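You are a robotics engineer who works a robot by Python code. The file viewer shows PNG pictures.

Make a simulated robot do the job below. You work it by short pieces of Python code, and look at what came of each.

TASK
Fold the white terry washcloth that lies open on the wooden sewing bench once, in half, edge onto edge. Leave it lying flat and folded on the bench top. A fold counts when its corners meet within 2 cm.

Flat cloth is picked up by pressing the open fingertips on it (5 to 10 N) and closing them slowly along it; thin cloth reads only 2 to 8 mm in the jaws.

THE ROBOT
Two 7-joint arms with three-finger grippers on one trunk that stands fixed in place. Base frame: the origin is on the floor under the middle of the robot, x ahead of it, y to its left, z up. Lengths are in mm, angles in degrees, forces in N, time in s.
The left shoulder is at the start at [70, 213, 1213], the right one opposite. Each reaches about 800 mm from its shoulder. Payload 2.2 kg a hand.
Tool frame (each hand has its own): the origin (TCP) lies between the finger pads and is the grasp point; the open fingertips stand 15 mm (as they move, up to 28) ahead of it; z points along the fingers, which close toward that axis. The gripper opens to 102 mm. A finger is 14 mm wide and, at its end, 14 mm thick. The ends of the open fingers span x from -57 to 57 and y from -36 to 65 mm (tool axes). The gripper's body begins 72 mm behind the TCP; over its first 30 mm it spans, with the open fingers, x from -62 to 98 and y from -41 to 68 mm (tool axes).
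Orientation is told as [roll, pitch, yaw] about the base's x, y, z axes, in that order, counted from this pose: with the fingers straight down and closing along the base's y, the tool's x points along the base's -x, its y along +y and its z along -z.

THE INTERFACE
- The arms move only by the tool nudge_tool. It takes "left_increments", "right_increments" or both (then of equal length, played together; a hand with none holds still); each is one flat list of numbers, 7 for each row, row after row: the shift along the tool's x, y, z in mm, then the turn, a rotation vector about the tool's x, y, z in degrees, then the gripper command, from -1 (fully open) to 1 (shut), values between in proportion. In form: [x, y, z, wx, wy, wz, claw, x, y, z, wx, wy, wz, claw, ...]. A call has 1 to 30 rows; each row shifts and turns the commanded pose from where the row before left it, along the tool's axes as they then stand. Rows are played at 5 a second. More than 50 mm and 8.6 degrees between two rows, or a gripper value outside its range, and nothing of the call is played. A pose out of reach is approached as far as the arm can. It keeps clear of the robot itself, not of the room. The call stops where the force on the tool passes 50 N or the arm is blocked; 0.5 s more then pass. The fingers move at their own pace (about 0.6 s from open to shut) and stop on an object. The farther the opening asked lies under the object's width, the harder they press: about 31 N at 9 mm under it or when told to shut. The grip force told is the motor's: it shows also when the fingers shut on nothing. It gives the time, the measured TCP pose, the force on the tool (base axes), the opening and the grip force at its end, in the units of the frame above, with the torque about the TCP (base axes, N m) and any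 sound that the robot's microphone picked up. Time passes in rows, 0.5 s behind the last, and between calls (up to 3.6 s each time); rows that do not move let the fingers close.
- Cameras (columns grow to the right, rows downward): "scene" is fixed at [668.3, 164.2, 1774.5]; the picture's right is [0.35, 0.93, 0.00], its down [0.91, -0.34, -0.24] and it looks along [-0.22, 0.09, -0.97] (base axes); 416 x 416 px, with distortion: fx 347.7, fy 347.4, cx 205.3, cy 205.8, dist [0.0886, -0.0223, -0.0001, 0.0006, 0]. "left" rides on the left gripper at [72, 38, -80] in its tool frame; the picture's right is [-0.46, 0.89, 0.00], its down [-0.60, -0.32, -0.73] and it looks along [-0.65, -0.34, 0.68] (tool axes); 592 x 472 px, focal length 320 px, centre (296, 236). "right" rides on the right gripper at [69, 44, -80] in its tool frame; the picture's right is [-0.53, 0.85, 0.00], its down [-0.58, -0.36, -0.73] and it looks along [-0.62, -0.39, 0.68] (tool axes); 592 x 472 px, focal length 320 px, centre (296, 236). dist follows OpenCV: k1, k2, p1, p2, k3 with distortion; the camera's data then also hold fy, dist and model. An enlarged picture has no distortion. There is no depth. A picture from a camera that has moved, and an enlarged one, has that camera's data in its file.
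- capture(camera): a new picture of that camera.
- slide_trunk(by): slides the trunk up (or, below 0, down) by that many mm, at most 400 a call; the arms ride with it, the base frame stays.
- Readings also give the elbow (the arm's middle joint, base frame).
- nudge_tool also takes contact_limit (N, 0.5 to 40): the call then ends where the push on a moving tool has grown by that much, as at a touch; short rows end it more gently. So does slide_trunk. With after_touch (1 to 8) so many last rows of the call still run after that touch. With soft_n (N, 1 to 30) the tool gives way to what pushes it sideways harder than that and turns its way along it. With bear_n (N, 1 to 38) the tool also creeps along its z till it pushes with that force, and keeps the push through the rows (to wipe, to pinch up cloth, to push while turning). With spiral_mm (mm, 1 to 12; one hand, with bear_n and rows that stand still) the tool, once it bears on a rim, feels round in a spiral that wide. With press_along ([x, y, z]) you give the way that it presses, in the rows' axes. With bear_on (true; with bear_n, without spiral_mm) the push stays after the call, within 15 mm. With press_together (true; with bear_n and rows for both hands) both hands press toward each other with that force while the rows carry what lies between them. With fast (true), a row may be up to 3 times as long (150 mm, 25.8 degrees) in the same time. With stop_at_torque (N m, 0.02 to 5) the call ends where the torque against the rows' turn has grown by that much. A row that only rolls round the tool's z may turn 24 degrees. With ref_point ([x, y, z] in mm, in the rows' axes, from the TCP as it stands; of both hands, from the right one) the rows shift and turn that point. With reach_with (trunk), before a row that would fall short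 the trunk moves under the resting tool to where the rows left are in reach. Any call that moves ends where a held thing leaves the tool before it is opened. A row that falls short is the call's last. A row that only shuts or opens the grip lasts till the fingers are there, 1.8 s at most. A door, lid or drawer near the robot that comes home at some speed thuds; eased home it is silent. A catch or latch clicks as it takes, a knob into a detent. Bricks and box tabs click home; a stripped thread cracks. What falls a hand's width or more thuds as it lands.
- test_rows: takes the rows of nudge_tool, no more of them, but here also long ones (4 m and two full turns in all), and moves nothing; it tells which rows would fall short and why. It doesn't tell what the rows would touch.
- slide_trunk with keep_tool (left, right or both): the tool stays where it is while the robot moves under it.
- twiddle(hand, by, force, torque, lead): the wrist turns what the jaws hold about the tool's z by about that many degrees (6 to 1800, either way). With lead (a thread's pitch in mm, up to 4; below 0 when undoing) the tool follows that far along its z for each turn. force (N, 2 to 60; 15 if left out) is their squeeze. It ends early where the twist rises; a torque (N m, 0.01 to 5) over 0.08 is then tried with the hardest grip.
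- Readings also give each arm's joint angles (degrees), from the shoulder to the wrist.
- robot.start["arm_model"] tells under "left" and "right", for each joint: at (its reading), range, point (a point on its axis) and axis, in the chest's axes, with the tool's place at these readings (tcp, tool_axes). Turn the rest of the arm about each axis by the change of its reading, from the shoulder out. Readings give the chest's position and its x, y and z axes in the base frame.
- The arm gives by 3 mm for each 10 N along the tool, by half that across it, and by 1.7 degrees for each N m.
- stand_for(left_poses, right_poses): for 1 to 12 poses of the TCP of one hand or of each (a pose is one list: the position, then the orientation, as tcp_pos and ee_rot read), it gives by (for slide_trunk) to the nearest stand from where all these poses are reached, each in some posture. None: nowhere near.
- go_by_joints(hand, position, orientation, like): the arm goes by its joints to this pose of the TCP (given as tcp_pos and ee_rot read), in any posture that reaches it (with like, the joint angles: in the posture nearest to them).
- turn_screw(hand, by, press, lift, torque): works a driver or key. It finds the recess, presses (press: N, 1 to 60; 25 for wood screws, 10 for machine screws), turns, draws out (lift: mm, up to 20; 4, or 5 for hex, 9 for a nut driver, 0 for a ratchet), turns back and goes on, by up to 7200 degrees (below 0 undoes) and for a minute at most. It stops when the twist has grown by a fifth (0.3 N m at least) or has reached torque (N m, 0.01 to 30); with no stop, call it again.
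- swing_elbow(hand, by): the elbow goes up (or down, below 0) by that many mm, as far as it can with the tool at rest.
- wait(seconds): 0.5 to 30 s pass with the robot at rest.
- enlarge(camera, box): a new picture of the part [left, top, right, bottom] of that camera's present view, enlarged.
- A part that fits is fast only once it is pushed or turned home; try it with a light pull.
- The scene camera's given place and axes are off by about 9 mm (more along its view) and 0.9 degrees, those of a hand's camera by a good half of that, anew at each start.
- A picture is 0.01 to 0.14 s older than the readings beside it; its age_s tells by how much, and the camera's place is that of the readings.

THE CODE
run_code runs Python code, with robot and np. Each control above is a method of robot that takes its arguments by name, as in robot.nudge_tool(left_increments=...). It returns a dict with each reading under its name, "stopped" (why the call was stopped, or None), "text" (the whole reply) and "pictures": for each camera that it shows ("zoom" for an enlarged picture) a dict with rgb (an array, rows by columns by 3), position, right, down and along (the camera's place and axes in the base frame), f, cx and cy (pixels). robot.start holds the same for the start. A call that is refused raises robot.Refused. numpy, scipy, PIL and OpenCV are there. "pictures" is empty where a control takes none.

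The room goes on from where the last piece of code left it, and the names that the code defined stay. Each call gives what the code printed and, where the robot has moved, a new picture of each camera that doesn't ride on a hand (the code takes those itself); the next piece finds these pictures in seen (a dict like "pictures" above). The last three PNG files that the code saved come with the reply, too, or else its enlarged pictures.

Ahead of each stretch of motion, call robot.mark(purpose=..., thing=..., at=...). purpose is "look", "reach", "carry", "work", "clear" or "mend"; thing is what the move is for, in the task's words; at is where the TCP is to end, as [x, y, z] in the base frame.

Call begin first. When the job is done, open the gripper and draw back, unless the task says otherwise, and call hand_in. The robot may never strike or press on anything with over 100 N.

Request:
begin()

```text
The code runs in /workdir/runs/start0.
time_s: 0.0
left_tcp_pos: [356.2, 393.8, 1065.2]
left_ee_rot: [0.0, 0.0, 0.0]
left_contact_force: [-0.1, 0.4, -0.2]
left_torque: [0.02, -0.01, 0.01]
left_gripper_width: 99.8
left_grasp_force: 0.0
left_joint angles: [-1.3, 99.8, 8.1, 119.1, 101.8, -91.0, 30.0]
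left_elbow: [101.9, 507.3, 1268.5]
right_tcp_pos: [441.4, 42.9, 1169.7]
right_ee_rot: [0.0, 0.0, 0.0]
right_contact_force: [0.2, 1.0, -1.1]
right_torque: [0.0, -0.02, -0.02]
right_gripper_width: 99.4
right_grasp_force: 0.0
right_joint angles: [109.5, 5.8, -82.9, 79.7, -72.1, 102.0, -103.0]
right_elbow: [354.1, -213.8, 1316.9]
trunk travel left (down, up): [-750.0, 190.0]
chest position: [0.3, -0.5, 1212.4]
chest axes: [[1.0, -0.0002, 0.0], [0.0002, 1.0, 0.0], [0.0, 0.0, 1.0]]
at 0 s; pictures: scene
```

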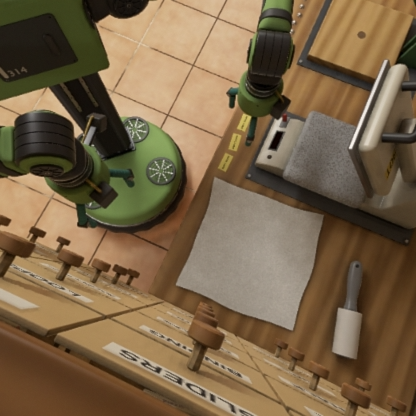

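```python
import numpy as np, cv2, json
from PIL import Image
print({k:(v if k not in('pictures',) else None) for k,v in robot.start.items()})
def save(p,name,scale=1):
    im=Image.fromarray(p['rgb'])
    if scale!=1: im=im.resize((int(im.width*scale),int(im.height*scale)),Image.LANCZOS)
    im.save(name)
r=robot.capture(camera='left'); L0=r['pictures']['left']; save(L0,'l.png')
r=robot.capture(camera='right'); R0=r['pictures']['right']; save(R0,'r.png')
r=robot.enlarge(camera='scene',box=[150,150,350,350]); Z0=r['pictures']['zoom']; save(Z0,'z.png')
for p in (L0,R0,Z0,robot.start['pictures']['scene']):
    print({k:(v if k!='rgb' else v.shape) for k,v in p.items()})
```

```text
{'stopped': None, 'text': 'time_s: 0.0\nleft_tcp_pos: [356.2, 393.8, 1065.2]\nleft_ee_rot: [0.0, 0.0, 0.0]\nleft_contact_force: [-0.1, 0.4, -0.2]\nleft_torque: [0.02, -0.01, 0.01]\nleft_gripper_width: 99.8\nleft_grasp_force: 0.0\nleft_joint angles: [-1.3, 99.8, 8.1, 119.1, 101.8, -91.0, 30.0]\nleft_elbow: [101.9, 507.3, 1268.5]\nright_tcp_pos: [441.4, 42.9, 1169.7]\nright_ee_rot: [0.0, 0.0, 0.0]\nright_contact_force: [0.2, 1.0, -1.1]\nright_torque: [0.0, -0.02, -0.02]\nright_gripper_width: 99.4\nright_grasp_force: 0.0\nright_joint angles: [109.5, 5.8, -82.9, 79.7, -72.1, 102.0, -103.0]\nright_elbow: [354.1, -213.8, 1316.9]\ntrunk travel left (down, up): [-750.0, 190.0]\nchest position: [0.3, -0.5, 1212.4]\nchest axes: [[1.0, -0.0002, 0.0], [0.0002, 1.0, 0.0], [0.0, 0.0, 1.0]]', 'time_s': 0.0, 'left_tcp_pos': [356.2, 393.8, 1065.2], 'left_ee_rot': [0.0, 0.0, 0.0], 'left_contact_force': [-0.1, 0.4, -0.2], 'left_torque': [0.02, -0.01, 0.01], 'left_gripper_width': 99.8, 'left_grasp_force': 0.0, 'left_joint angles': [-1.3, 99.8, 8.1, 119.1, 101.8, -91.0, 30.0], 'left_elbow': [101.9, 507.3, 1268.5],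 'right_tcp_pos': [441.4, 42.9, 1169.7], 'right_ee_rot': [0.0, 0.0, 0.0], 'right_contact_force': [0.2, 1.0, -1.1], 'right_torque': [0.0, -0.02, -0.02], 'right_gripper_width': 99.4, 'right_grasp_force': 0.0, 'right_joint angles': [109.5, 5.8, -82.9, 79.7, -72.1, 102.0, -103.0], 'right_elbow': [354.1, -213.8, 1316.9], 'trunk travel left (down, up)': [-750.0, 190.0], 'chest position': [0.3, -0.5, 1212.4], 'chest axes': [[1.0, -0.0002, 0.0], [0.0002, 1.0, 0.0], [0.0, 0.0, 1.0]], 'pictures': None, 'arm_model': {'left': {'at': [-1.33, 99.78, 8.07, 119.1, 101.8, -91.03, 30.04], 'range': [[-66.0, 170.0], [-23.0, 147.0], [-147.0, 147.0], [2.0, 144.0], [-164.0, 164.0], [-115.0, 115.0], [-172.0, 172.0]], 'point': [[70.0, 146.2, 0.0], [70.0, 213.3, 0.0], [70.4, 302.4, 15.4], [99.7, 509.8, 54.5], [190.8, 489.7, 62.0], [354.7, 395.0, 65.4], [354.7, 395.0, 10.4]], 'axis': [[0.0, -1.0, 0.0], [0.9997, 0.0, -0.0232], [-0.0039, -0.9855, -0.1698], [0.1176, 0.1681, -0.9787], [-0.8658, 0.5001, -0.0181], [-0.5002, -0.8659, 0.0], [-0.0002, 0.0001, 1.0]], 'slides': [False, False, False, False, False, False, False], 'tcp': [354.8, 395.0, -148.1], 'tool_axes': [[-1.0, -0.0005, -0.0002], [-0.0005, 1.0, -0.0001], [0.0002, -0.0001, -1.0]]}, 'right': {'at': [109.53, 5.79, -82.88, 79.68, -72.13, 101.97, -102.98], 'range': [[-66.0, 170.0], [-23.0, 147.0], [-147.0, 147.0], [2.0, 144.0], [-164.0, 164.0], [-115.0, 115.0], [-172.0, 172.0]], 'point': [[70.0, -146.2, 0.0], [70.0, -213.3, 0.0], [154.8, -222.4, 30.1], [354.3, -215.3, 104.6], [400.2, -138.3, 131.7], [441.8, 42.1, 171.0], [441.8, 42.1, 116.0]], 'axis': [[0.0, -1.0, 0.0], [0.3342, 0.0, -0.9425], [0.9377, -0.1008, 0.3325], [-0.3435, -0.1234, 0.931], [0.2199, 0.9532, 0.2075], [-0.9744, 0.2248, 0.0], [0.0, 0.0001, -1.0]], 'slides': [False, False, False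, False, False, False, False], 'tcp': [441.8, 42.1, -42.5], 'tool_axes': [[-1.0, 0.0002, 0.0], [0.0002, 1.0, 0.0001], [0.0, 0.0001, -1.0]]}}}
{'position': array([ 282.5,  432.1, 1143.9]), 'right': array([0.4651, 0.8853, 0.0013]), 'down': array([ 0.6017, -0.3171,  0.7331]), 'along': array([ 0.6495, -0.3402, -0.6801]), 'f': 319.6, 'cx': 296.0, 'cy': 236.0, 'age_s': 0.13, 'rgb': (472, 592, 3)}
{'position': array([ 374. ,   86.5, 1249.4]), 'right': array([5.345e-01, 8.451e-01, 5.000e-04]), 'down': array([ 0.577 , -0.3654,  0.7306]), 'along': array([ 0.6175, -0.3902, -0.6829]), 'f': 319.6, 'cx': 296.0, 'cy': 236.0, 'age_s': 0.109, 'rgb': (472, 592, 3)}
{'position': array([ 668.3,  164.2, 1774.5]), 'right': array([0.3549, 0.9349, 0.    ]), 'down': array([ 0.9075, -0.3445, -0.2403]), 'along': array([-0.2247,  0.0853, -0.9707]), 'f': 731.4, 'cx': 116.1, 'cy': 116.9, 'age_s': 0.142, 'rgb': (416, 416, 3)}
{'position': array([ 668.3,  164.2, 1774.5]), 'right': array([0.3549, 0.9349, 0.    ]), 'down': array([ 0.9075, -0.3445, -0.2403]), 'along': array([-0.2247,  0.0853, -0.9707]), 'f': 347.7, 'cx': 205.3, 'cy': 205.8, 'fy': 347.4, 'dist': array([ 0.0886, -0.0223, -0.0001,  0.0006,  0.    ]), 'model': 'radial', 'age_s': 0.142, 'rgb': (416, 416, 3)}
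at 0 s; pictures: l.png, r.png, z.png
```

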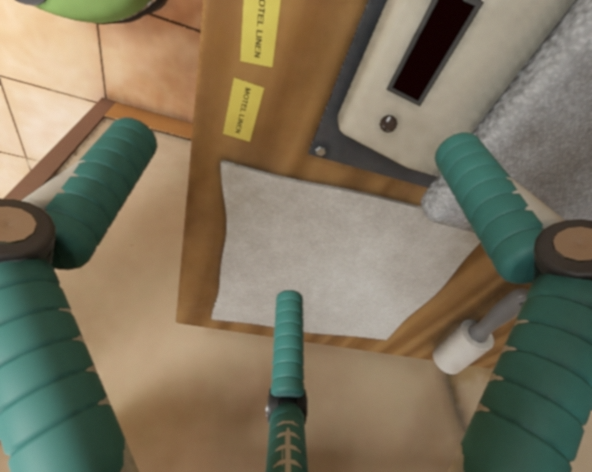

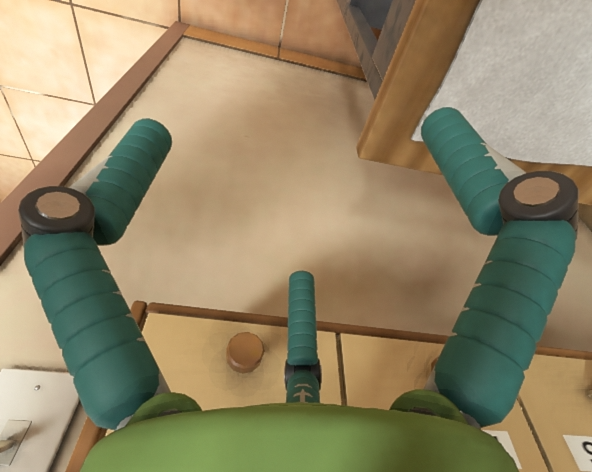

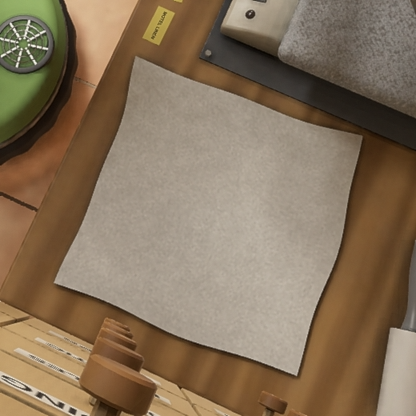

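```python
S0=robot.start['pictures']['scene']
def ray(p,u,v):
    if 'dist' in p:
        K=np.array([[p['f'],0,p['cx']],[0,p.get('fy',p['f']),p['cy']],[0,0,1]])
        x,y=cv2.undistortPoints(np.array([[[u,v]]],float),K,np.array(p['dist']))[0,0]
    else:
        x=(u-p['cx'])/p['f']; y=(v-p['cy'])/p['f']
    d=x*np.array(p['right'])+y*np.array(p['down'])+np.array(p['along'])
    return np.array(p['position'],float), d/np.linalg.norm(d)
def onz(p,u,v,z):
    o,d=ray(p,u,v); return o+d*(z-o[2])/d[2]
def tri(*obs):
    A=np.zeros((3,3));b=np.zeros(3);rs=[ray(*o) for o in obs]
    for o,d in rs:
        M=np.eye(3)-np.outer(d,d);A+=M;b+=M@o
    X=np.linalg.solve(A,b)
    return X.round(1),[round(float(np.linalg.norm(np.cross(X-o,d))),1) for o,d in rs]
def proj(p,X):
    d=np.array(X,float)-p['position']
    x=d@p['right']/(d@p['along']);y=d@p['down']/(d@p['along'])
    if 'dist' in p:
        k=p['dist'];r2=x*x+y*y;s=1+k[0]*r2+k[1]*r2*r2;x*=s;y*=s
    return np.array([x*p['f']+p['cx'],y*p['f']+p['cy']])
zc={'A':(135,56),'B':(362,136),'C':(298,376),'D':(54,282)}
lc={'A':(221,160),'C':(388,339),'D':(212,319)}
for k in lc: print(k,tri((Z0,*zc[k]),(L0,*lc[k])))
print('bench corner',tri((L0,177,321),(R0,358,157)))
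print('D',tri((L0,212,319),(R0,411,139),(Z0,54,282)))
print('screw',tri((L0,320,150),(Z0,208,54)))
save(S0,'s.png',2.4)
save(L0,'l.png',1.8); save(R0,'r.png',1.8)
```

```text
A (array([398.8, 292.8, 892.8]), [0.6, 0.6])
C (array([822.1, 327.6, 898.7]), [1.0, 1.0])
D (array([625.7, 102.9, 897.8]), [0.2, 0.2])
bench corner (array([620.5,  29.5, 884.3]), [1.6, 1.6])
D (array([625.7,  99.9, 894.7]), [2.9, 4.3, 2.6])
screw (array([429.8, 379. , 896.6]), [0.0, 0.0])
at 0 s; pictures: s.png, l.png, r.png
```

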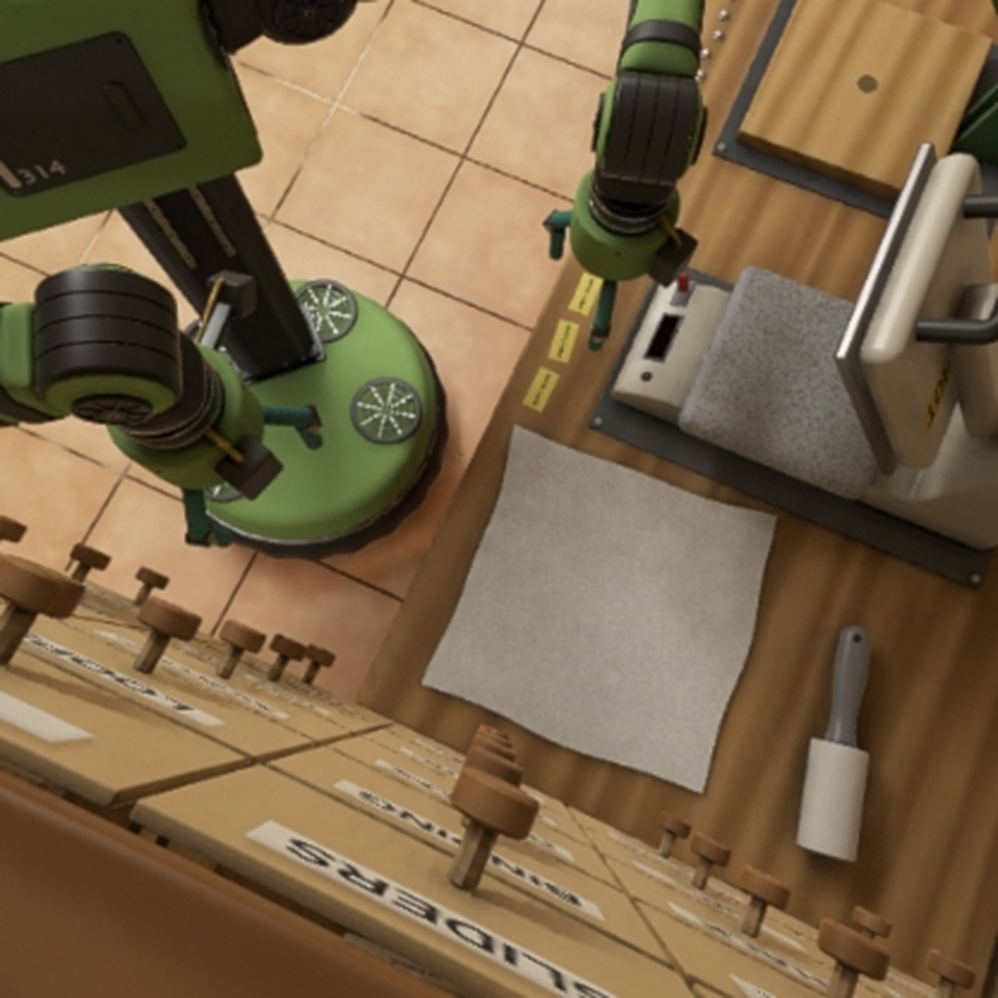

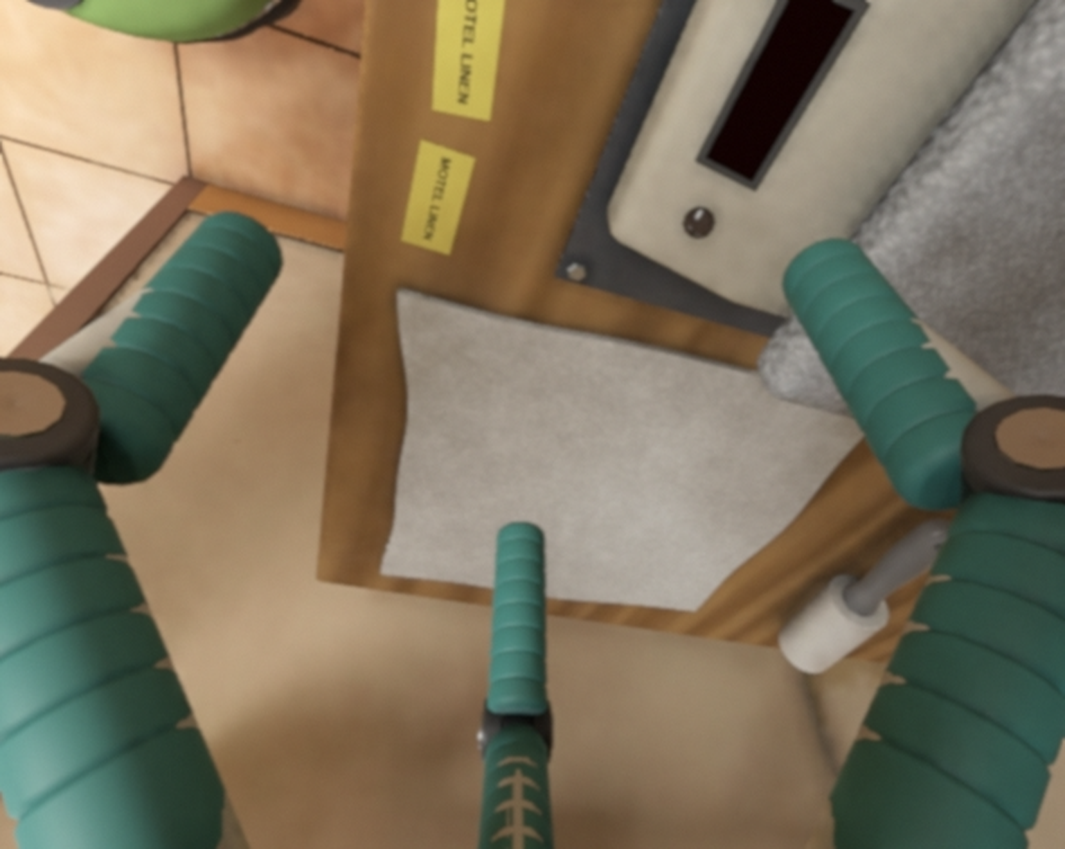

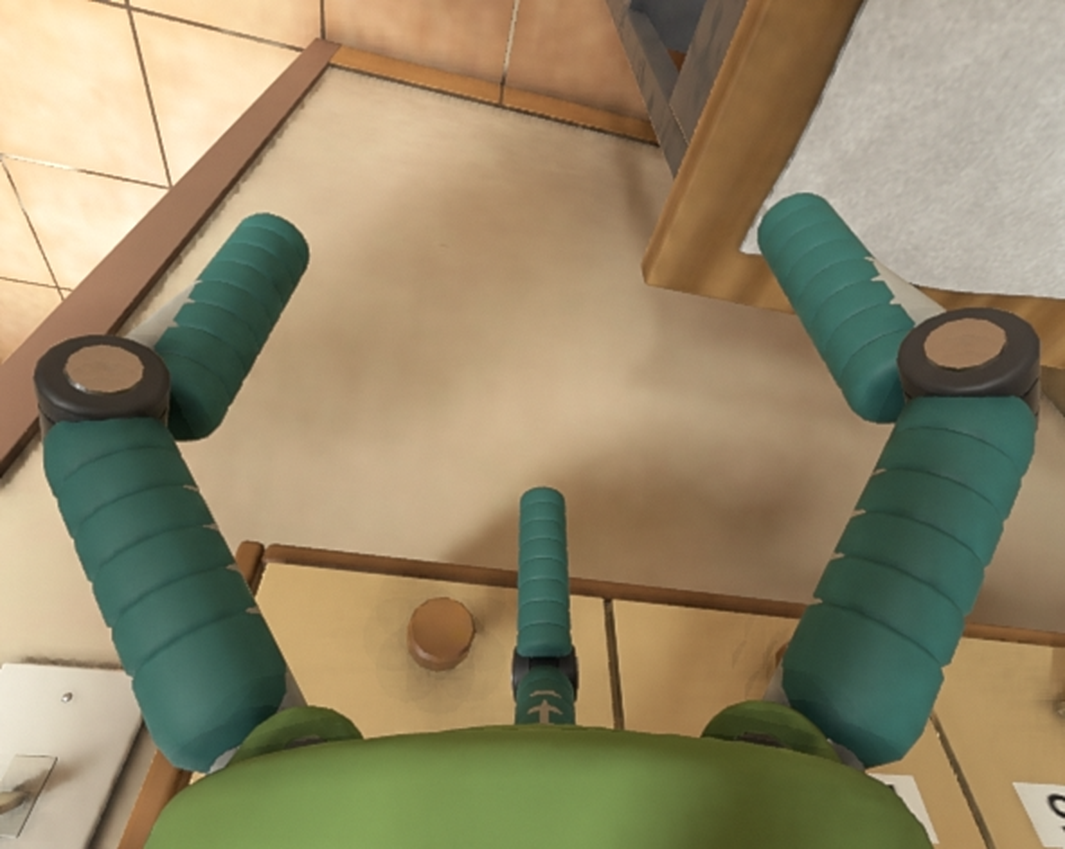

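```python
def zoom(cam,box,name,scale=1):
    p=robot.enlarge(camera=cam,box=box)['pictures']['zoom']; save(p,name,scale); return p
Z1=zoom('scene',[236,50,416,230],'z1.png',2)
Z2=zoom('scene',[0,200,210,410],'z2.png',2)
Z3=zoom('scene',[280,170,350,240],'z3.png',2)
ZT=895
for k in zc: print(k,onz(Z0,*zc[k],ZT).round(1))
```

```text
A [399. 292. 895.]
B [594.8 515.8 895. ]
C [822.4 327.3 895. ]
D [625.4 102.6 895. ]
at 0 s; pictures: z1.png, z2.png, z3.png
```

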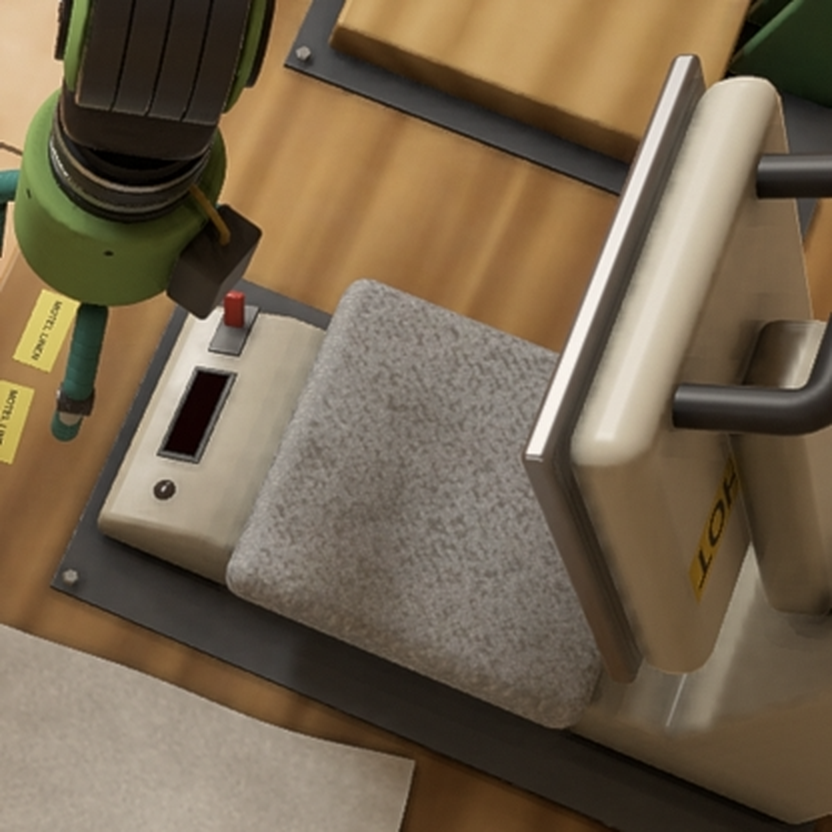

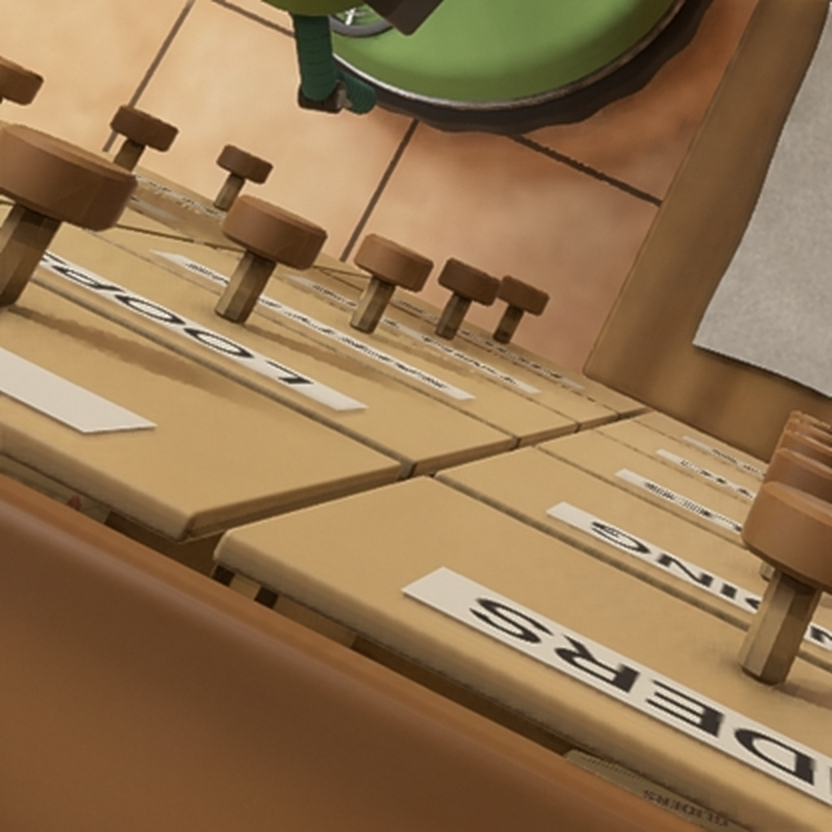

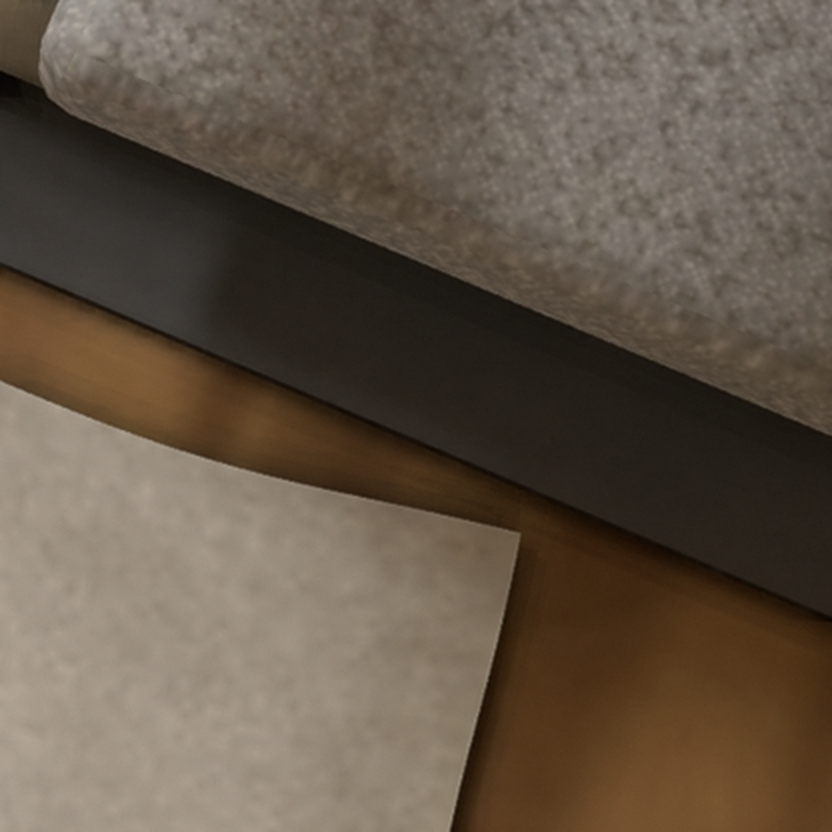

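```python
# bench axes from press base plate edge
p1=onz(Z1,52/2,586/2,893); p2=onz(Z1,650/2,830/2,893)
dv=(p2-p1)[:2]; print('plate dir',np.degrees(np.arctan2(dv[1],dv[0])))
q1=onz(Z0,0,298,888);q2=onz(Z0,137,0,888); dq=(q1-q2); print('front dir',np.degrees(np.arctan2(dq[1],dq[0])))
A0=np.array([399,292,0.]); ang=np.radians(-40.5)
U=np.array([np.cos(ang),np.sin(ang),0]);V=np.array([-np.sin(ang),np.cos(ang),0]);W=np.array([0,0,1.])
def tb(X): X=np.array(X,float)-A0; return np.array([X@U,X@V,X[2]]).round(1)
def fb(u,v,z): return A0+u*U+v*V+z*W
for k in zc: print(k,tb(onz(Z0,*zc[k],ZT)))
print('plate',tb(p1),tb(p2),'front',tb(q1),tb(q2))
X=tri((Z1,228/2,580/2),(L0,424,208)); print('pad corner',X,tb(X[0]))
X=tri((Z1,164/2,489/2),(L0,388,123)); print('lamp',X,tb(X[0]))
X=tri((Z1,99/2,522/2),(L0,338,124)); print('body corner',X,tb(X[0]))
for z in (950,975,1000,1050,1100,1150,1200,1250):
    print(z,'pad far',tb(onz(Z1,560/2,728/2,z)),'platen low',tb(onz(Z1,628/2,680/2,z)),'platen hi',tb(onz(Z1,527/2,460/2,z)),tb(onz(Z1,680/2,57/2,z)))
print('cam',tb(S0['position']),'shoulders',tb([70,213,1213]),tb([70,-213,1213]))
print('hands',tb(robot.start['left_tcp_pos']),tb(robot.start['right_tcp_pos']),tb(robot.start['right_elbow']))
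# cabinet
for nm,a,b in [('knob1',(245,352),(243/2,163/2)),('knob2',(245,352),(521/2,295/2)),('knob3',(245,352),(144/2,126/2))]:
    X=tri((R0,*a),(Z2,*b)); print(nm,X,tb(X[0]))
X=tri((R0,338,333),(Z2,366/2,275/2)); print('div',X,tb(X[0]))
X=tri((R0,338,333),(Z2,650/2,411/2)); print('div',X,tb(X[0]))
print('wall foot',tb(onz(R0,185,30,0)),tb(onz(R0,365,72,0)))
print('bench corner',tb([620.5,29.5,884]))
```

```text
plate dir 45.7472132362161
front dir -44.31906563374339
A [  0.   0. 895.]
B [  3.5 297.4 895. ]
C [299.1 301.8 895. ]
D [295.2   3.  895. ]
plate [-26.5  77.8 893. ] [ -3.4 430.  893. ] front [333.9 -50.9 888. ] [-75.4 -23.6 888. ]
pad corner (array([477.1, 441.9, 958.7]), [0.8, 0.8]) [-38.  164.7 958.7]
lamp (array([410.3, 438.1, 933.5]), [0.0, 0.0]) [-86.3 118.4 933.5]
body corner (array([408. , 403.9, 908.8]), [0.1, 0.1]) [-65.8  90.9 908.8]
950 pad far [-21.5 350.8 950. ] platen low [-58.8 378.2 950. ] platen hi [-161.4  298.   950. ] [-435.1  320.   950. ]
975 pad far [-12.1 342.6 975. ] platen low [-48.2 369.  975. ] platen hi [-147.7  291.3  975. ] [-413.2  312.6  975. ]
1000 pad far [  -2.7  334.3 1000. ] platen low [ -37.7  359.9 1000. ] platen hi [-134.1  284.6 1000. ] [-391.3  305.3 1000. ]
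1050 pad far [  16.   317.7 1050. ] platen low [ -16.7  341.7 1050. ] platen hi [-106.9  271.3 1050. ] [-347.5  290.6 1050. ]
1100 pad far [  34.8  301.1 1100. ] platen low [   4.3  323.5 1100. ] platen hi [ -79.7  257.9 1100. ] [-303.6  275.9 1100. ]
1150 pad far [  53.5  284.6 1150. ] platen low [  25.3  305.3 1150. ] platen hi [ -52.4  244.5 1150. ] [-259.8  261.2 1150. ]
1200 pad far [  72.3  268.  1200. ] platen low [  46.3  287.1 1200. ] platen hi [ -25.2  231.2 1200. ] [-215.9  246.5 1200. ]
1250 pad far [  91.1  251.5 1250. ] platen low [  67.3  268.8 1250. ] platen hi [   2.1  217.8 1250. ] [-172.1  231.8 1250. ]
cam [ 287.8   77.7 1774.5] shoulders [-198.9 -273.7 1213. ] [  77.8 -597.7 1213. ]
hands [ -98.7   49.6 1065.2] [ 194.  -161.9 1169.7] [ 294.3 -413.8 1316.9]
knob1 (array([ 502.4,  -29.8, 1177.3]), [2.0, 2.0]) [ 287.6 -177.5 1177.3]
knob2 (array([ 555.3,    6.9, 1154.9]), [62.3, 62.3]) [ 304.  -115.3 1154.9]
knob3 (array([ 488. ,  -40.9, 1189.6]), [22.4, 22.4]) [ 283.9 -195.3 1189.6]
div (array([ 5.6110e+02, -8.0000e-01,  1.1498e+03]), [2.6, 2.6]) [ 313.4 -117.4 1149.8]
div (array([ 636.2,   33.4, 1114.2]), [60.0, 60.0]) [ 348.3  -42.6 1114.2]
wall foot [ 479.  -499.3   -0. ] [522.3 144.4   0. ]
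bench corner [338.9 -55.8 884. ]
at 0 s; pictures: none, as the robot has not moved
```

```python
from scipy.spatial.transform import Rotation as Rot, Slerp
R0m=np.diag([-1.,1,-1])
def e2R(e): return Rot.from_euler('xyz',e,degrees=True).as_matrix()@R0m
def R2e(R): return Rot.from_matrix(R@R0m).as_euler('xyz',degrees=True)
def ori(yaw,tu,tv):
    # tool z leans by tu toward +U and tv toward +V (deg)
    d=tu*U+tv*V; ax=np.cross(-W,d)
    return Rot.from_rotvec(np.radians(ax)).as_matrix()@e2R([0,0,yaw])
AM=robot.start['arm_model']
def fk(h,q,chest):
    m=AM[h];R=np.eye(3);t=np.zeros(3);pts=[]
    for i in range(7):
        p=np.array(m['point'][i]);a=np.array(m['axis'][i]);a=a/np.linalg.norm(a)
        pts.append(R@p+t+chest)
        Ri=Rot.from_rotvec(a*np.radians(q[i]-m['at'][i])).as_matrix()
        t=R@(p-Ri@p)+t;R=R@Ri
    return R@np.array(m['tcp'])+t+chest,R@np.array(m['tool_axes']).T,np.array(pts)
for h in('left','right'):
    q=np.array(AM[h]['at'])
    for j4 in (2,10,15,20,25,30,40):
        q[3]=j4;P=fk(h,q,np.zeros(3))[2];print(h,j4,np.linalg.norm(P[5]-P[1]).round(1),end='; ')
    print()
# platen depth by symmetry with the pad
bu=np.array([np.cos(np.radians(-44.3)),np.sin(np.radians(-44.3)),0])
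pa=onz(Z1,228/2,580/2,958);pb=onz(Z1,352/2,282/2,958);print('pad',tb(pa),tb(pb),(pa@bu+pb@bu)/2,np.linalg.norm(pa-pb))
for z in (1140,1160,1180,1200,1220):
    a=onz(Z1,527/2,460/2,z);b=onz(Z1,677/2,57/2,z);print(z,tb(a),(a@bu+b@bu)/2,np.linalg.norm(a-b))
# finger geometry from right picture: intersect with the radial planes
Rt=e2R(robot.start['right_ee_rot']);pt=np.array(robot.start['right_tcp_pos'])
def fing(p,Rt,pt,u,v,angd):
    o,d=ray(p,u,v);o=Rt.T@(o-pt);d=Rt.T@d
    e=np.array([np.cos(np.radians(angd)),np.sin(np.radians(angd)),0]);n=np.array([-e[1],e[0],0])
    X=o+d*(-(o@n)/(d@n));return (X@e).round(1),X[2].round(1)
for nm,uv,a in [('F2 tip',(152,139),-30),('F2 knuckle',(62,215),-30),('F2 base',(118,390),-30),('F1 tip',(443,128),90),('F1 knuckle',(535,200),90),('F1 base',(478,385),90)]:
    print(nm,fing(R0,Rt,pt,*uv,a))
```

```text
left 2 580.9; left 10 582.7; left 15 582.5; left 20 581.1; left 25 578.7; left 30 575.1; left 40 564.7; 
right 2 580.9; right 10 582.8; right 15 582.5; right 20 581.1; right 25 578.7; right 30 575.1; right 40 564.7; 
pad [-37.8 164.1 958. ] [-227.2  178.9  958. ] -61.910094861802605 189.9697928298656
1140 [ -57.9  247.2 1140. ] -97.90373559660159 210.82346715507546
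1160 [ -47.   241.9 1160. ] -83.35617374749094 204.17812540077827
1180 [ -36.1  236.5 1180. ] -68.80861189838024 197.53278364648114
1200 [ -25.2  231.2 1200. ] -54.26105004926944 190.8874418921841
1220 [ -14.3  225.8 1220. ] -39.713488200158764 184.242100137887
F2 tip (np.float64(53.1), np.float64(16.5))
F2 knuckle (np.float64(61.4), np.float64(-24.5))
F2 base (np.float64(36.6), np.float64(-59.9))
F1 tip (np.float64(55.9), np.float64(14.0))
F1 knuckle (np.float64(63.6), np.float64(-25.6))
F1 base (np.float64(39.1), np.float64(-60.3))
at 0 s; pictures: none, as the robot has not moved
```

```python
def topview(p,z=895,box=(-80,380,-80,380),s=2,grid=True):
    us=np.arange(box[0],box[1],1/s);vs=np.arange(box[3],box[2],-1/s)
    uu,vv=np.meshgrid(us,vs)
    X=A0+uu[...,None]*U+vv[...,None]*V+z*W-p['position']
    a=X@p['along'];a=np.where(a>1,a,1e-3);x=X@p['right']/a;y=X@p['down']/a
    if 'dist' in p:
        k=p['dist'];r2=x*x+y*y;q=1+k[0]*r2+k[1]*r2*r2;x=x*q;y=y*q
    im=cv2.remap(np.ascontiguousarray(p['rgb']),(x*p['f']+p['cx']).astype('f4'),(y*p['f']+p['cy']).astype('f4'),cv2.INTER_CUBIC)
    if grid:
        st=50 if box[1]-box[0]>250 else 20
        ov=im.copy()
        for g in range(-200,500,st):
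            c=int((g-box[0])*s);r=int((box[3]-g)*s)
            cv2.line(ov,(c,0),(c,im.shape[0]),(0,255,255),1);cv2.line(ov,(0,r),(im.shape[1],r),(0,255,255),1)
        im=cv2.addWeighted(ov,.35,im,.65,0)
        for g in range(-200,500,st):
            c=int((g-box[0])*s);r=int((box[3]-g)*s)
            cv2.putText(im,str(g),(c+2,12),0,.4,(255,255,0),1);cv2.putText(im,str(g),(2,r-2),0,.4,(255,255,0),1)
    return im
Image.fromarray(topview(Z0)).save('t.png')
state=dict(robot.start)
def pose(h): return np.array(state[h+'_tcp_pos'],float),e2R(state[h+'_ee_rot'])
def mkrows(start,wps):
    p,R=start;out=[]
    for q,Q,g in wps:
        out+=list(R.T@(q-p))+list(np.degrees(Rot.from_matrix(R.T@Q).as_rotvec()))+[g];p,R=q,Q
    return [float(x) for x in out]
def G(w): return 1-2*w/102
def tcp(u,v,z,R,d=20): return fb(u,v,z)-d*R[:,2]
YL,YR=99.5,-40.5
RLp=ori(YL,-3.4,9.4);RRp=ori(YR,0,13.5)
for dz in (0,70):
    l=[(fb(30,100,1030+dz),ori(50,0,5),0),(tcp(30,258,950+dz,RLp),RLp,0),(tcp(28,258,905+dz,RLp),RLp,0)]
    r=[(fb(120,-70,1060+dz),ori(-20,0,8),0),(tcp(34,25,950+dz,RRp),RRp,0),(tcp(34,25,906+dz,RRp),RRp,0)]
    for u,z,tu,tv in [(60,950,0,14),(125,970,3,22),(190,950,6,30),(225,925,8,33)]:
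        Q=ori(YL,tu,tv);l.append((tcp(u,258,z+dz,Q),Q,1))
        Q=ori(YR,0,13.5+(u-34)/40);r.append((tcp(u,20,z+dz,Q),Q,1))
    t=robot.test_rows(left_increments=mkrows(pose('left'),l),right_increments=mkrows(pose('right'),r));print(dz,t['text'])
print(t.keys())
```

```text
0 left hand would fall short: row 2, 3, 4, 5, 6, 7 (row 2: joint 1, 2 at its end (1 is at the shoulder); short by 7.0 mm and 2.0 degrees; another posture of the arm reaches the last pose; with reach_with the robot looks for a place from which the rows are in reach)
right hand would fall short: row 2, 3, 4, 5 (row 2: joint 2 at its end (1 is at the shoulder); short by 62.0 mm and 8.0 degrees; another posture of the arm reaches the last pose; with reach_with the robot looks for a place from which the rows are in reach)
70 left hand would fall short: row 6, 7 (row 6: joint 1, 2 at its end (1 is at the shoulder); short by 62.0 mm and 7.0 degrees; another posture of the arm reaches the last pose; with reach_with the robot looks for a place from which the rows are in reach)
right hand would fall short: row 2, 3, 4, 5 (row 2: joint 2 at its end (1 is at the shoulder); short by 66.0 mm and 9.0 degrees; another posture of the arm reaches the last pose; with reach_with the robot looks for a place from which the rows are in reach)
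dict_keys(['stopped', 'text', 'left hand would fall short', 'right hand would fall short', 'pictures'])
at 0 s; pictures: scene, t.png
```

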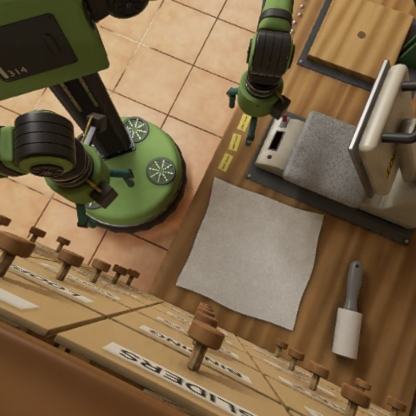

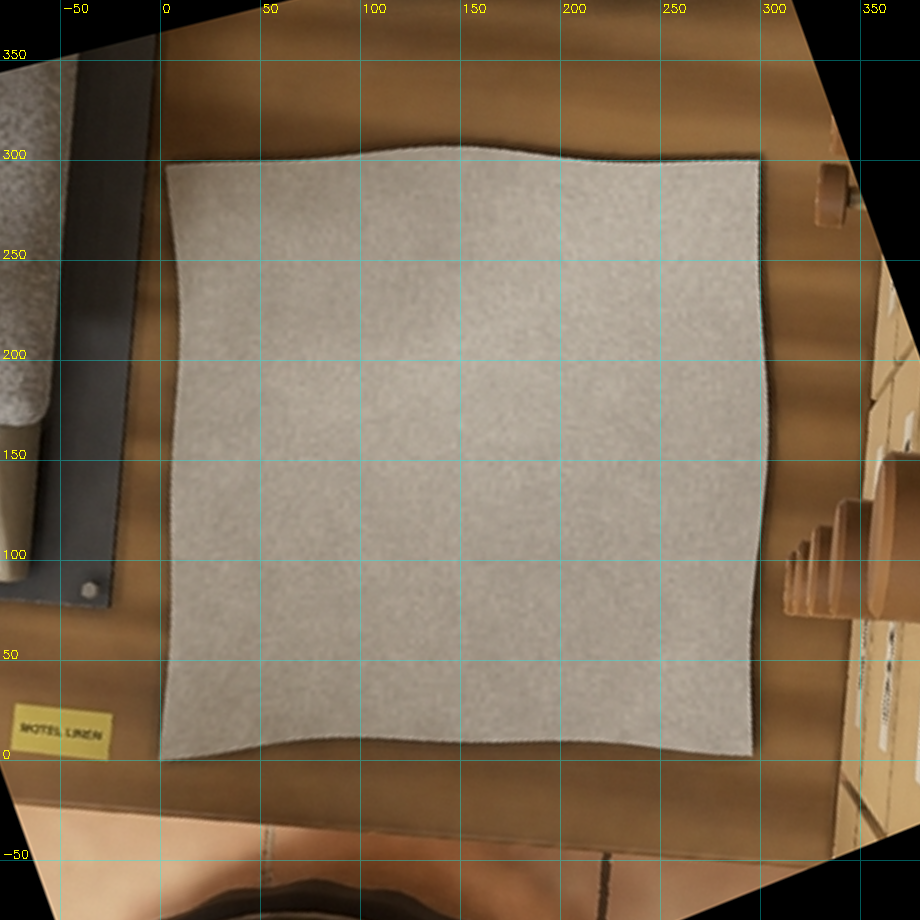

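```python
from scipy.optimize import least_squares
def ik(h,p,R,chest,q0,marg=2,wq=0.02,qref=None):
    rg=np.array(AM[h]['range']);lo=rg[:,0]+marg;hi=rg[:,1]-marg;lo[3]=12
    qref=q0 if qref is None else qref
    def f(q):
        t,Q,_=fk(h,q,chest)
        return np.r_[t-p,np.degrees(Rot.from_matrix(Q@R.T).as_rotvec())*3,wq*(q-qref)]
    s=least_squares(f,np.clip(q0,lo+.01,hi-.01),bounds=(lo,hi))
    return s.x,np.linalg.norm(s.fun[:3]),np.linalg.norm(s.fun[3:6])/3
def oriT(t,dirdeg,fingeryaw):
    # lean t toward direction dirdeg (from +V toward -U), yaw = fingeryaw+dirdeg
    return ori(fingeryaw+dirdeg,-t*np.sin(np.radians(dirdeg)),t*np.cos(np.radians(dirdeg)))
qR0=np.array(AM['right']['at']);qL0=np.array(AM['left']['at'])
for H in (1212,1160,1110):
  ch=np.array([0.3,-0.5,H])
  for dd in (0,15,27):
    for t in range(20,50,1):
        R=oriT(t,dd,-40.5);q,e,er=ik('right',tcp(34,22,908,R),R,ch,qR0)
        if e<.3: print(H,dd,t,q.round(0),tb(fk('right',q,ch)[2][3]));break
```

```text
1212 0 30 [  74.  -21.  -94.   67. -125.   64.  -45.] [ 188.9 -326.4 1135.9]
1212 15 27 [  79.  -21.  -98.   62. -107.   57.  -67.] [ 194.  -323.2 1158.5]
1212 27 26 [  77.  -21.  -94.   57. -102.   58.  -87.] [ 191.8 -324.  1150.2]
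1160 0 30 [  84.  -21.  -94.   70. -116.   65.  -43.] [ 197.4 -321.1 1129.3]
1160 15 26 [  86.  -21.  -95.   64. -101.   61.  -67.] [ 197.1 -320.  1140.6]
1160 27 25 [ 84. -21. -90.  59. -98.  63. -86.] [ 195.9 -320.4 1129.8]
1110 0 29 [  90.  -21.  -90.   70. -110.   69.  -45.] [ 197.1 -319.3 1112.3]
1110 15 26 [ 93. -21. -91.  64. -97.  65. -67.] [ 198.6 -320.2 1121.4]
1110 27 25 [ 92. -21. -90.  59. -90.  65. -86.] [ 197.2 -319.5 1118.6]
at 0 s; pictures: none, as the robot has not moved
```

```python
ch=np.array(robot.start['chest position'])
def segd(a,b,P):
    d=b-a;t=np.clip(((P-a)@d)/(d@d),0,1);return np.linalg.norm(P-(a+t[:,None]*d),axis=1).min()
# obstacle points: platen face, pad top, press body
pl=[fb(-31+11*s-w,234+133*s+0.066*w,1190-205*s) for s in np.linspace(0,1,25) for w in np.linspace(0,195,20)]
pl+=[fb(-31-w,234+.84*k+0.066*w,1190+.54*k) for k in (15,30,45) for w in np.linspace(0,195,20)]
pl=np.array(pl)
pad=np.array([fb(-37+12*s-w,164+190*s+.066*w,966) for s in np.linspace(0,1,20) for w in np.linspace(0,190,20)]+[fb(-64-w,90+75*s+.066*w,945) for s in np.linspace(0,1,8) for w in np.linspace(0,145,15)])
def rep(h,q,ch):
    t,R,P=fk(h,q,ch);cam=t+R@np.array([72,38,-80.])
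    return 'tcp',tb(t),'elb',tb(P[3]),'fore-platen %.0f hand-platen %.0f cam-press %.0f tip-press %.0f'%(segd(P[3],P[5],pl),segd(P[5],t,pl),np.linalg.norm(np.r_[pl,pad]-cam,axis=1).min(),segd(t,t+20*R[:,2],pad))
RLp=oriT(10,20,79.5)
for qs in ([90,25,90,30,0,-80,70],[60,25,0,30,90,-80,70],[80,35,60,40,30,-90,70],[70,40,60,40,30,-90,70],[95,30,130,30,-40,-90,70]):
  for z in (960,905):
    q,e,er=ik('left',tcp(28,258,z,RLp),RLp,ch,np.array(qs,float));print(z,q.round(0),round(e,1),*rep('left',q,ch))
```

```text
960 [ 69.   7.  44.  50. -46. -99.  58.] 0.0 tcp [ 29.2 254.7 979.7] elb [ -20.2  -45.1 1124.7] fore-platen 74 hand-platen 74 cam-press 128 tip-press 59
905 [ 65.   7.  47.  47. -45. -92.  60.] 0.0 tcp [ 29.2 254.7 924.7] elb [ -26.3  -49.7 1103.2] fore-platen 83 hand-platen 83 cam-press 103 tip-press 73
960 [  66.   39.  -35.   50.   40. -101.   94.] 0.0 tcp [ 29.2 254.7 979.7] elb [-138.4   13.  1135.2] fore-platen 65 hand-platen 74 cam-press 128 tip-press 59
905 [ 61.  38. -35.  47.  40. -94.  93.] 0.0 tcp [ 29.2 254.7 924.7] elb [-137.4    6.1 1113.7] fore-platen 81 hand-platen 83 cam-press 103 tip-press 73
960 [  62.   20.   12.   50.   -9. -107.   73.] 0.0 tcp [ 29.2 254.7 979.7] elb [ -72.3  -20.6 1103.8] fore-platen 72 hand-platen 74 cam-press 128 tip-press 59
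905 [ 57.  19.  15.  47. -10. -99.  73.] 0.0 tcp [ 29.2 254.7 924.7] elb [ -75.1  -29.  1083.3] fore-platen 83 hand-platen 83 cam-press 103 tip-press 73
960 [  62.   21.   11.   50.   -8. -107.   73.] 0.0 tcp [ 29.2 254.7 979.7] elb [ -74.5  -19.6 1103.7] fore-platen 72 hand-platen 74 cam-press 128 tip-press 59
905 [ 57.  20.  13.  47.  -8. -99.  74.] 0.0 tcp [ 29.2 254.7 924.7] elb [ -77.2  -28.  1083.2] fore-platen 83 hand-platen 83 cam-press 103 tip-press 73
960 [ 85.  -0.  84.  50. -86. -82.  50.] 0.0 tcp [ 29.2 254.7 979.7] elb [  13.3  -58.5 1188. ] fore-platen 74 hand-platen 74 cam-press 128 tip-press 59
905 [ 80.   1.  86.  47. -83. -77.  52.] 0.0 tcp [ 29.2 254.7 924.7] elb [   6.1  -56.5 1160.2] fore-platen 82 hand-platen 82 cam-press 103 tip-press 73
at 0 s; pictures: none, as the robot has not moved
```

```python
RLp=oriT(7,20,79.5)
for tgt,R in [(fb(70,170,1030),oriT(5,10,70)),(fb(55,220,1000),RLp)]:
  for qs in ([66,39,-35,50,40,-100,94],[85,48,-75,50,75,-90,100]):
    q,e,er=ik('left',tgt,R,ch,np.array(qs,float));print('goal',q.round(0),round(e,1))
    for s in np.linspace(0,1,9):
        qq=qL0+(q-qL0)*s;print('  ',*rep('left',qq,ch),R2e(fk('left',qq,ch)[1]).round(0))
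```

```text
goal [  67.   42.  -40.   71.   55. -113.   93.] 0.0
   tcp [-100.    49.4 1064.3] elb [-368.5  -28.9 1266.9] fore-platen 208 hand-platen 189 cam-press 210 tip-press 108 [-0. -0.  0.]
   tcp [-105.7   85.5 1056.8] elb [-373.9  -27.4 1230.5] fore-platen 177 hand-platen 156 cam-press 193 tip-press 92 [-2. -3. 15.]
   tcp [-105.3  114.2 1043.1] elb [-367.2  -22.7 1194.8] fore-platen 147 hand-platen 129 cam-press 174 tip-press 78 [-5. -4. 28.]
   tcp [ -95.6  136.1 1026.3] elb [-349.1  -15.5 1163.2] fore-platen 118 hand-platen 107 cam-press 155 tip-press 51 [-7. -2. 40.]
   tcp [ -75.5  151.9 1010.6] elb [-320.7   -6.6 1138.4] fore-platen 94 hand-platen 88 cam-press 140 tip-press 29 [-8. -0. 50.]
   tcp [ -45.9  162.3 1000.2] elb [-284.1    2.7 1122.7] fore-platen 77 hand-platen 74 cam-press 132 tip-press 15 [-7.  1. 59.]
   tcp [ -9.6 168.3 998.5] elb [-241.5   10.8 1117.5] fore-platen 70 hand-platen 66 cam-press 134 tip-press 32 [-5.  1. 66.]
   tcp [  30.3  170.6 1008. ] elb [-195.7   15.9 1123.5] fore-platen 91 hand-platen 87 cam-press 153 tip-press 71 [-3. -0. 73.]
   tcp [  70.  170. 1030.] elb [-149.4   16.4 1140.4] fore-platen 129 hand-platen 129 cam-press 195 tip-press 115 [-2. -5. 80.]
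goal [ 85.  50. -76.  71.  79. -98.  99.] 0.0
   tcp [-100.    49.4 1064.3] elb [-368.5  -28.9 1266.9] fore-platen 208 hand-platen 189 cam-press 210 tip-press 108 [-0. -0.  0.]
   tcp [-104.5   75.8 1049.5] elb [-374.7  -28.3 1234.5] fore-platen 173 hand-platen 159 cam-press 190 tip-press 86 [-4. -1. 16.]
   tcp [ -99.3   95.7 1029.7] elb [-368.7  -23.3 1203.2] fore-platen 140 hand-platen 133 cam-press 168 tip-press 65 [-8.  1. 29.]
   tcp [ -82.8  110.1 1009.2] elb [-351.2  -14.5 1176.9] fore-platen 112 hand-platen 110 cam-press 148 tip-press 45 [-10.   4.  40.]
   tcp [-56.7 120.9 992.6] elb [-323.9   -3.2 1158.8] fore-platen 91 hand-platen 91 cam-press 133 tip-press 30 [-9.  7. 49.]
   tcp [-24.3 130.  983.8] elb [-289.5    8.8 1151.6] fore-platen 79 hand-platen 79 cam-press 126 tip-press 39 [-7.  8. 57.]
   tcp [ 10.3 139.8 985.5] elb [-251.    19.3 1156.5] fore-platen 76 hand-platen 76 cam-press 136 tip-press 55 [-4.  7. 65.]
   tcp [  42.8  152.6 1000.1] elb [-211.6   26.4 1173.6] fore-platen 98 hand-platen 99 cam-press 162 tip-press 83 [-2.  3. 72.]
   tcp [  70.  170. 1030.] elb [-174.5   28.1 1202.1] fore-platen 128 hand-platen 129 cam-press 195 tip-press 115 [-2. -5. 80.]
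goal [  66.   38.  -34.   57.   43. -108.   99.] 0.0
   tcp [-100.    49.4 1064.3] elb [-368.5  -28.9 1266.9] fore-platen 208 hand-platen 189 cam-press 210 tip-press 108 [-0. -0.  0.]
   tcp [-105.2   99.5 1059.4] elb [-373.7  -27.1 1228. ] fore-platen 172 hand-platen 146 cam-press 191 tip-press 95 [-2. -5. 17.]
   tcp [-108.2  140.5 1045.8] elb [-366.   -22.3 1190.1] fore-platen 135 hand-platen 111 cam-press 169 tip-press 66 [-6. -6. 34.]
   tcp [-103.2  172.2 1026.1] elb [-345.9  -15.  1156.6] fore-platen 99 hand-platen 82 cam-press 147 tip-press 41 [-9. -5. 48.]
   tcp [ -87.3  195.1 1004.8] elb [-315.    -6.4 1130.4] fore-platen 67 hand-platen 60 cam-press 122 tip-press 19 [-10.  -3.  61.]
   tcp [-60.5 210.  987.3] elb [-275.3    2.3 1114. ] fore-platen 44 hand-platen 42 cam-press 103 tip-press 6 [-9. -1. 73.]
   tcp [-25.1 218.3 978.5] elb [-229.5    9.3 1108.8] fore-platen 31 hand-platen 31 cam-press 94 tip-press 11 [-7.  0. 83.]
   tcp [ 14.8 221.1 982. ] elb [-180.4   12.7 1115.5] fore-platen 48 hand-platen 48 cam-press 117 tip-press 49 [-5. -2. 91.]
   tcp [  55.  220. 1000.] elb [-131.3   10.9 1133.5] fore-platen 94 hand-platen 100 cam-press 165 tip-press 89 [ -4.  -6. 100.]
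goal [ 83.  47. -76.  57.  75. -93. 108.] 0.0
   tcp [-100.    49.4 1064.3] elb [-368.5  -28.9 1266.9] fore-platen 208 hand-platen 189 cam-press 210 tip-press 108 [-0. -0.  0.]
   tcp [-105.3   84.8 1047.2] elb [-374.5  -27.9 1232.3] fore-platen 165 hand-platen 151 cam-press 185 tip-press 83 [-5. -1. 18.]
   tcp [-102.2  112.3 1022.7] elb [-367.4  -22.6 1198.8] fore-platen 124 hand-platen 118 cam-press 158 tip-press 58 [-9.  1. 35.]
   tcp [-88.3 133.  995.7] elb [-348.2  -13.7 1170.7] fore-platen 89 hand-platen 89 cam-press 132 tip-press 31 [-10.   5.  48.]
   tcp [-64.1 148.7 972. ] elb [-318.7   -2.5 1151.2] fore-platen 67 hand-platen 67 cam-press 111 tip-press 9 [-9.  8. 60.]
   tcp [-33.2 162.3 956.5] elb [-281.7    9.2 1143. ] fore-platen 55 hand-platen 55 cam-press 98 tip-press 10 [-6.  9. 71.]
   tcp [-2.000e-01  1.769e+02  9.536e+02] elb [-240.2   19.2 1147.4] fore-platen 47 hand-platen 47 cam-press 102 tip-press 38 [-3.  7. 80.]
   tcp [ 30.4 195.6 966.8] elb [-197.9   25.4 1164.4] fore-platen 63 hand-platen 66 cam-press 125 tip-press 65 [-1.  2. 90.]
   tcp [  55.  220. 1000.] elb [-157.8   25.9 1193.1] fore-platen 90 hand-platen 100 cam-press 165 tip-press 89 [ -4.  -6. 100.]
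at 0 s; pictures: none, as the robot has not moved
```

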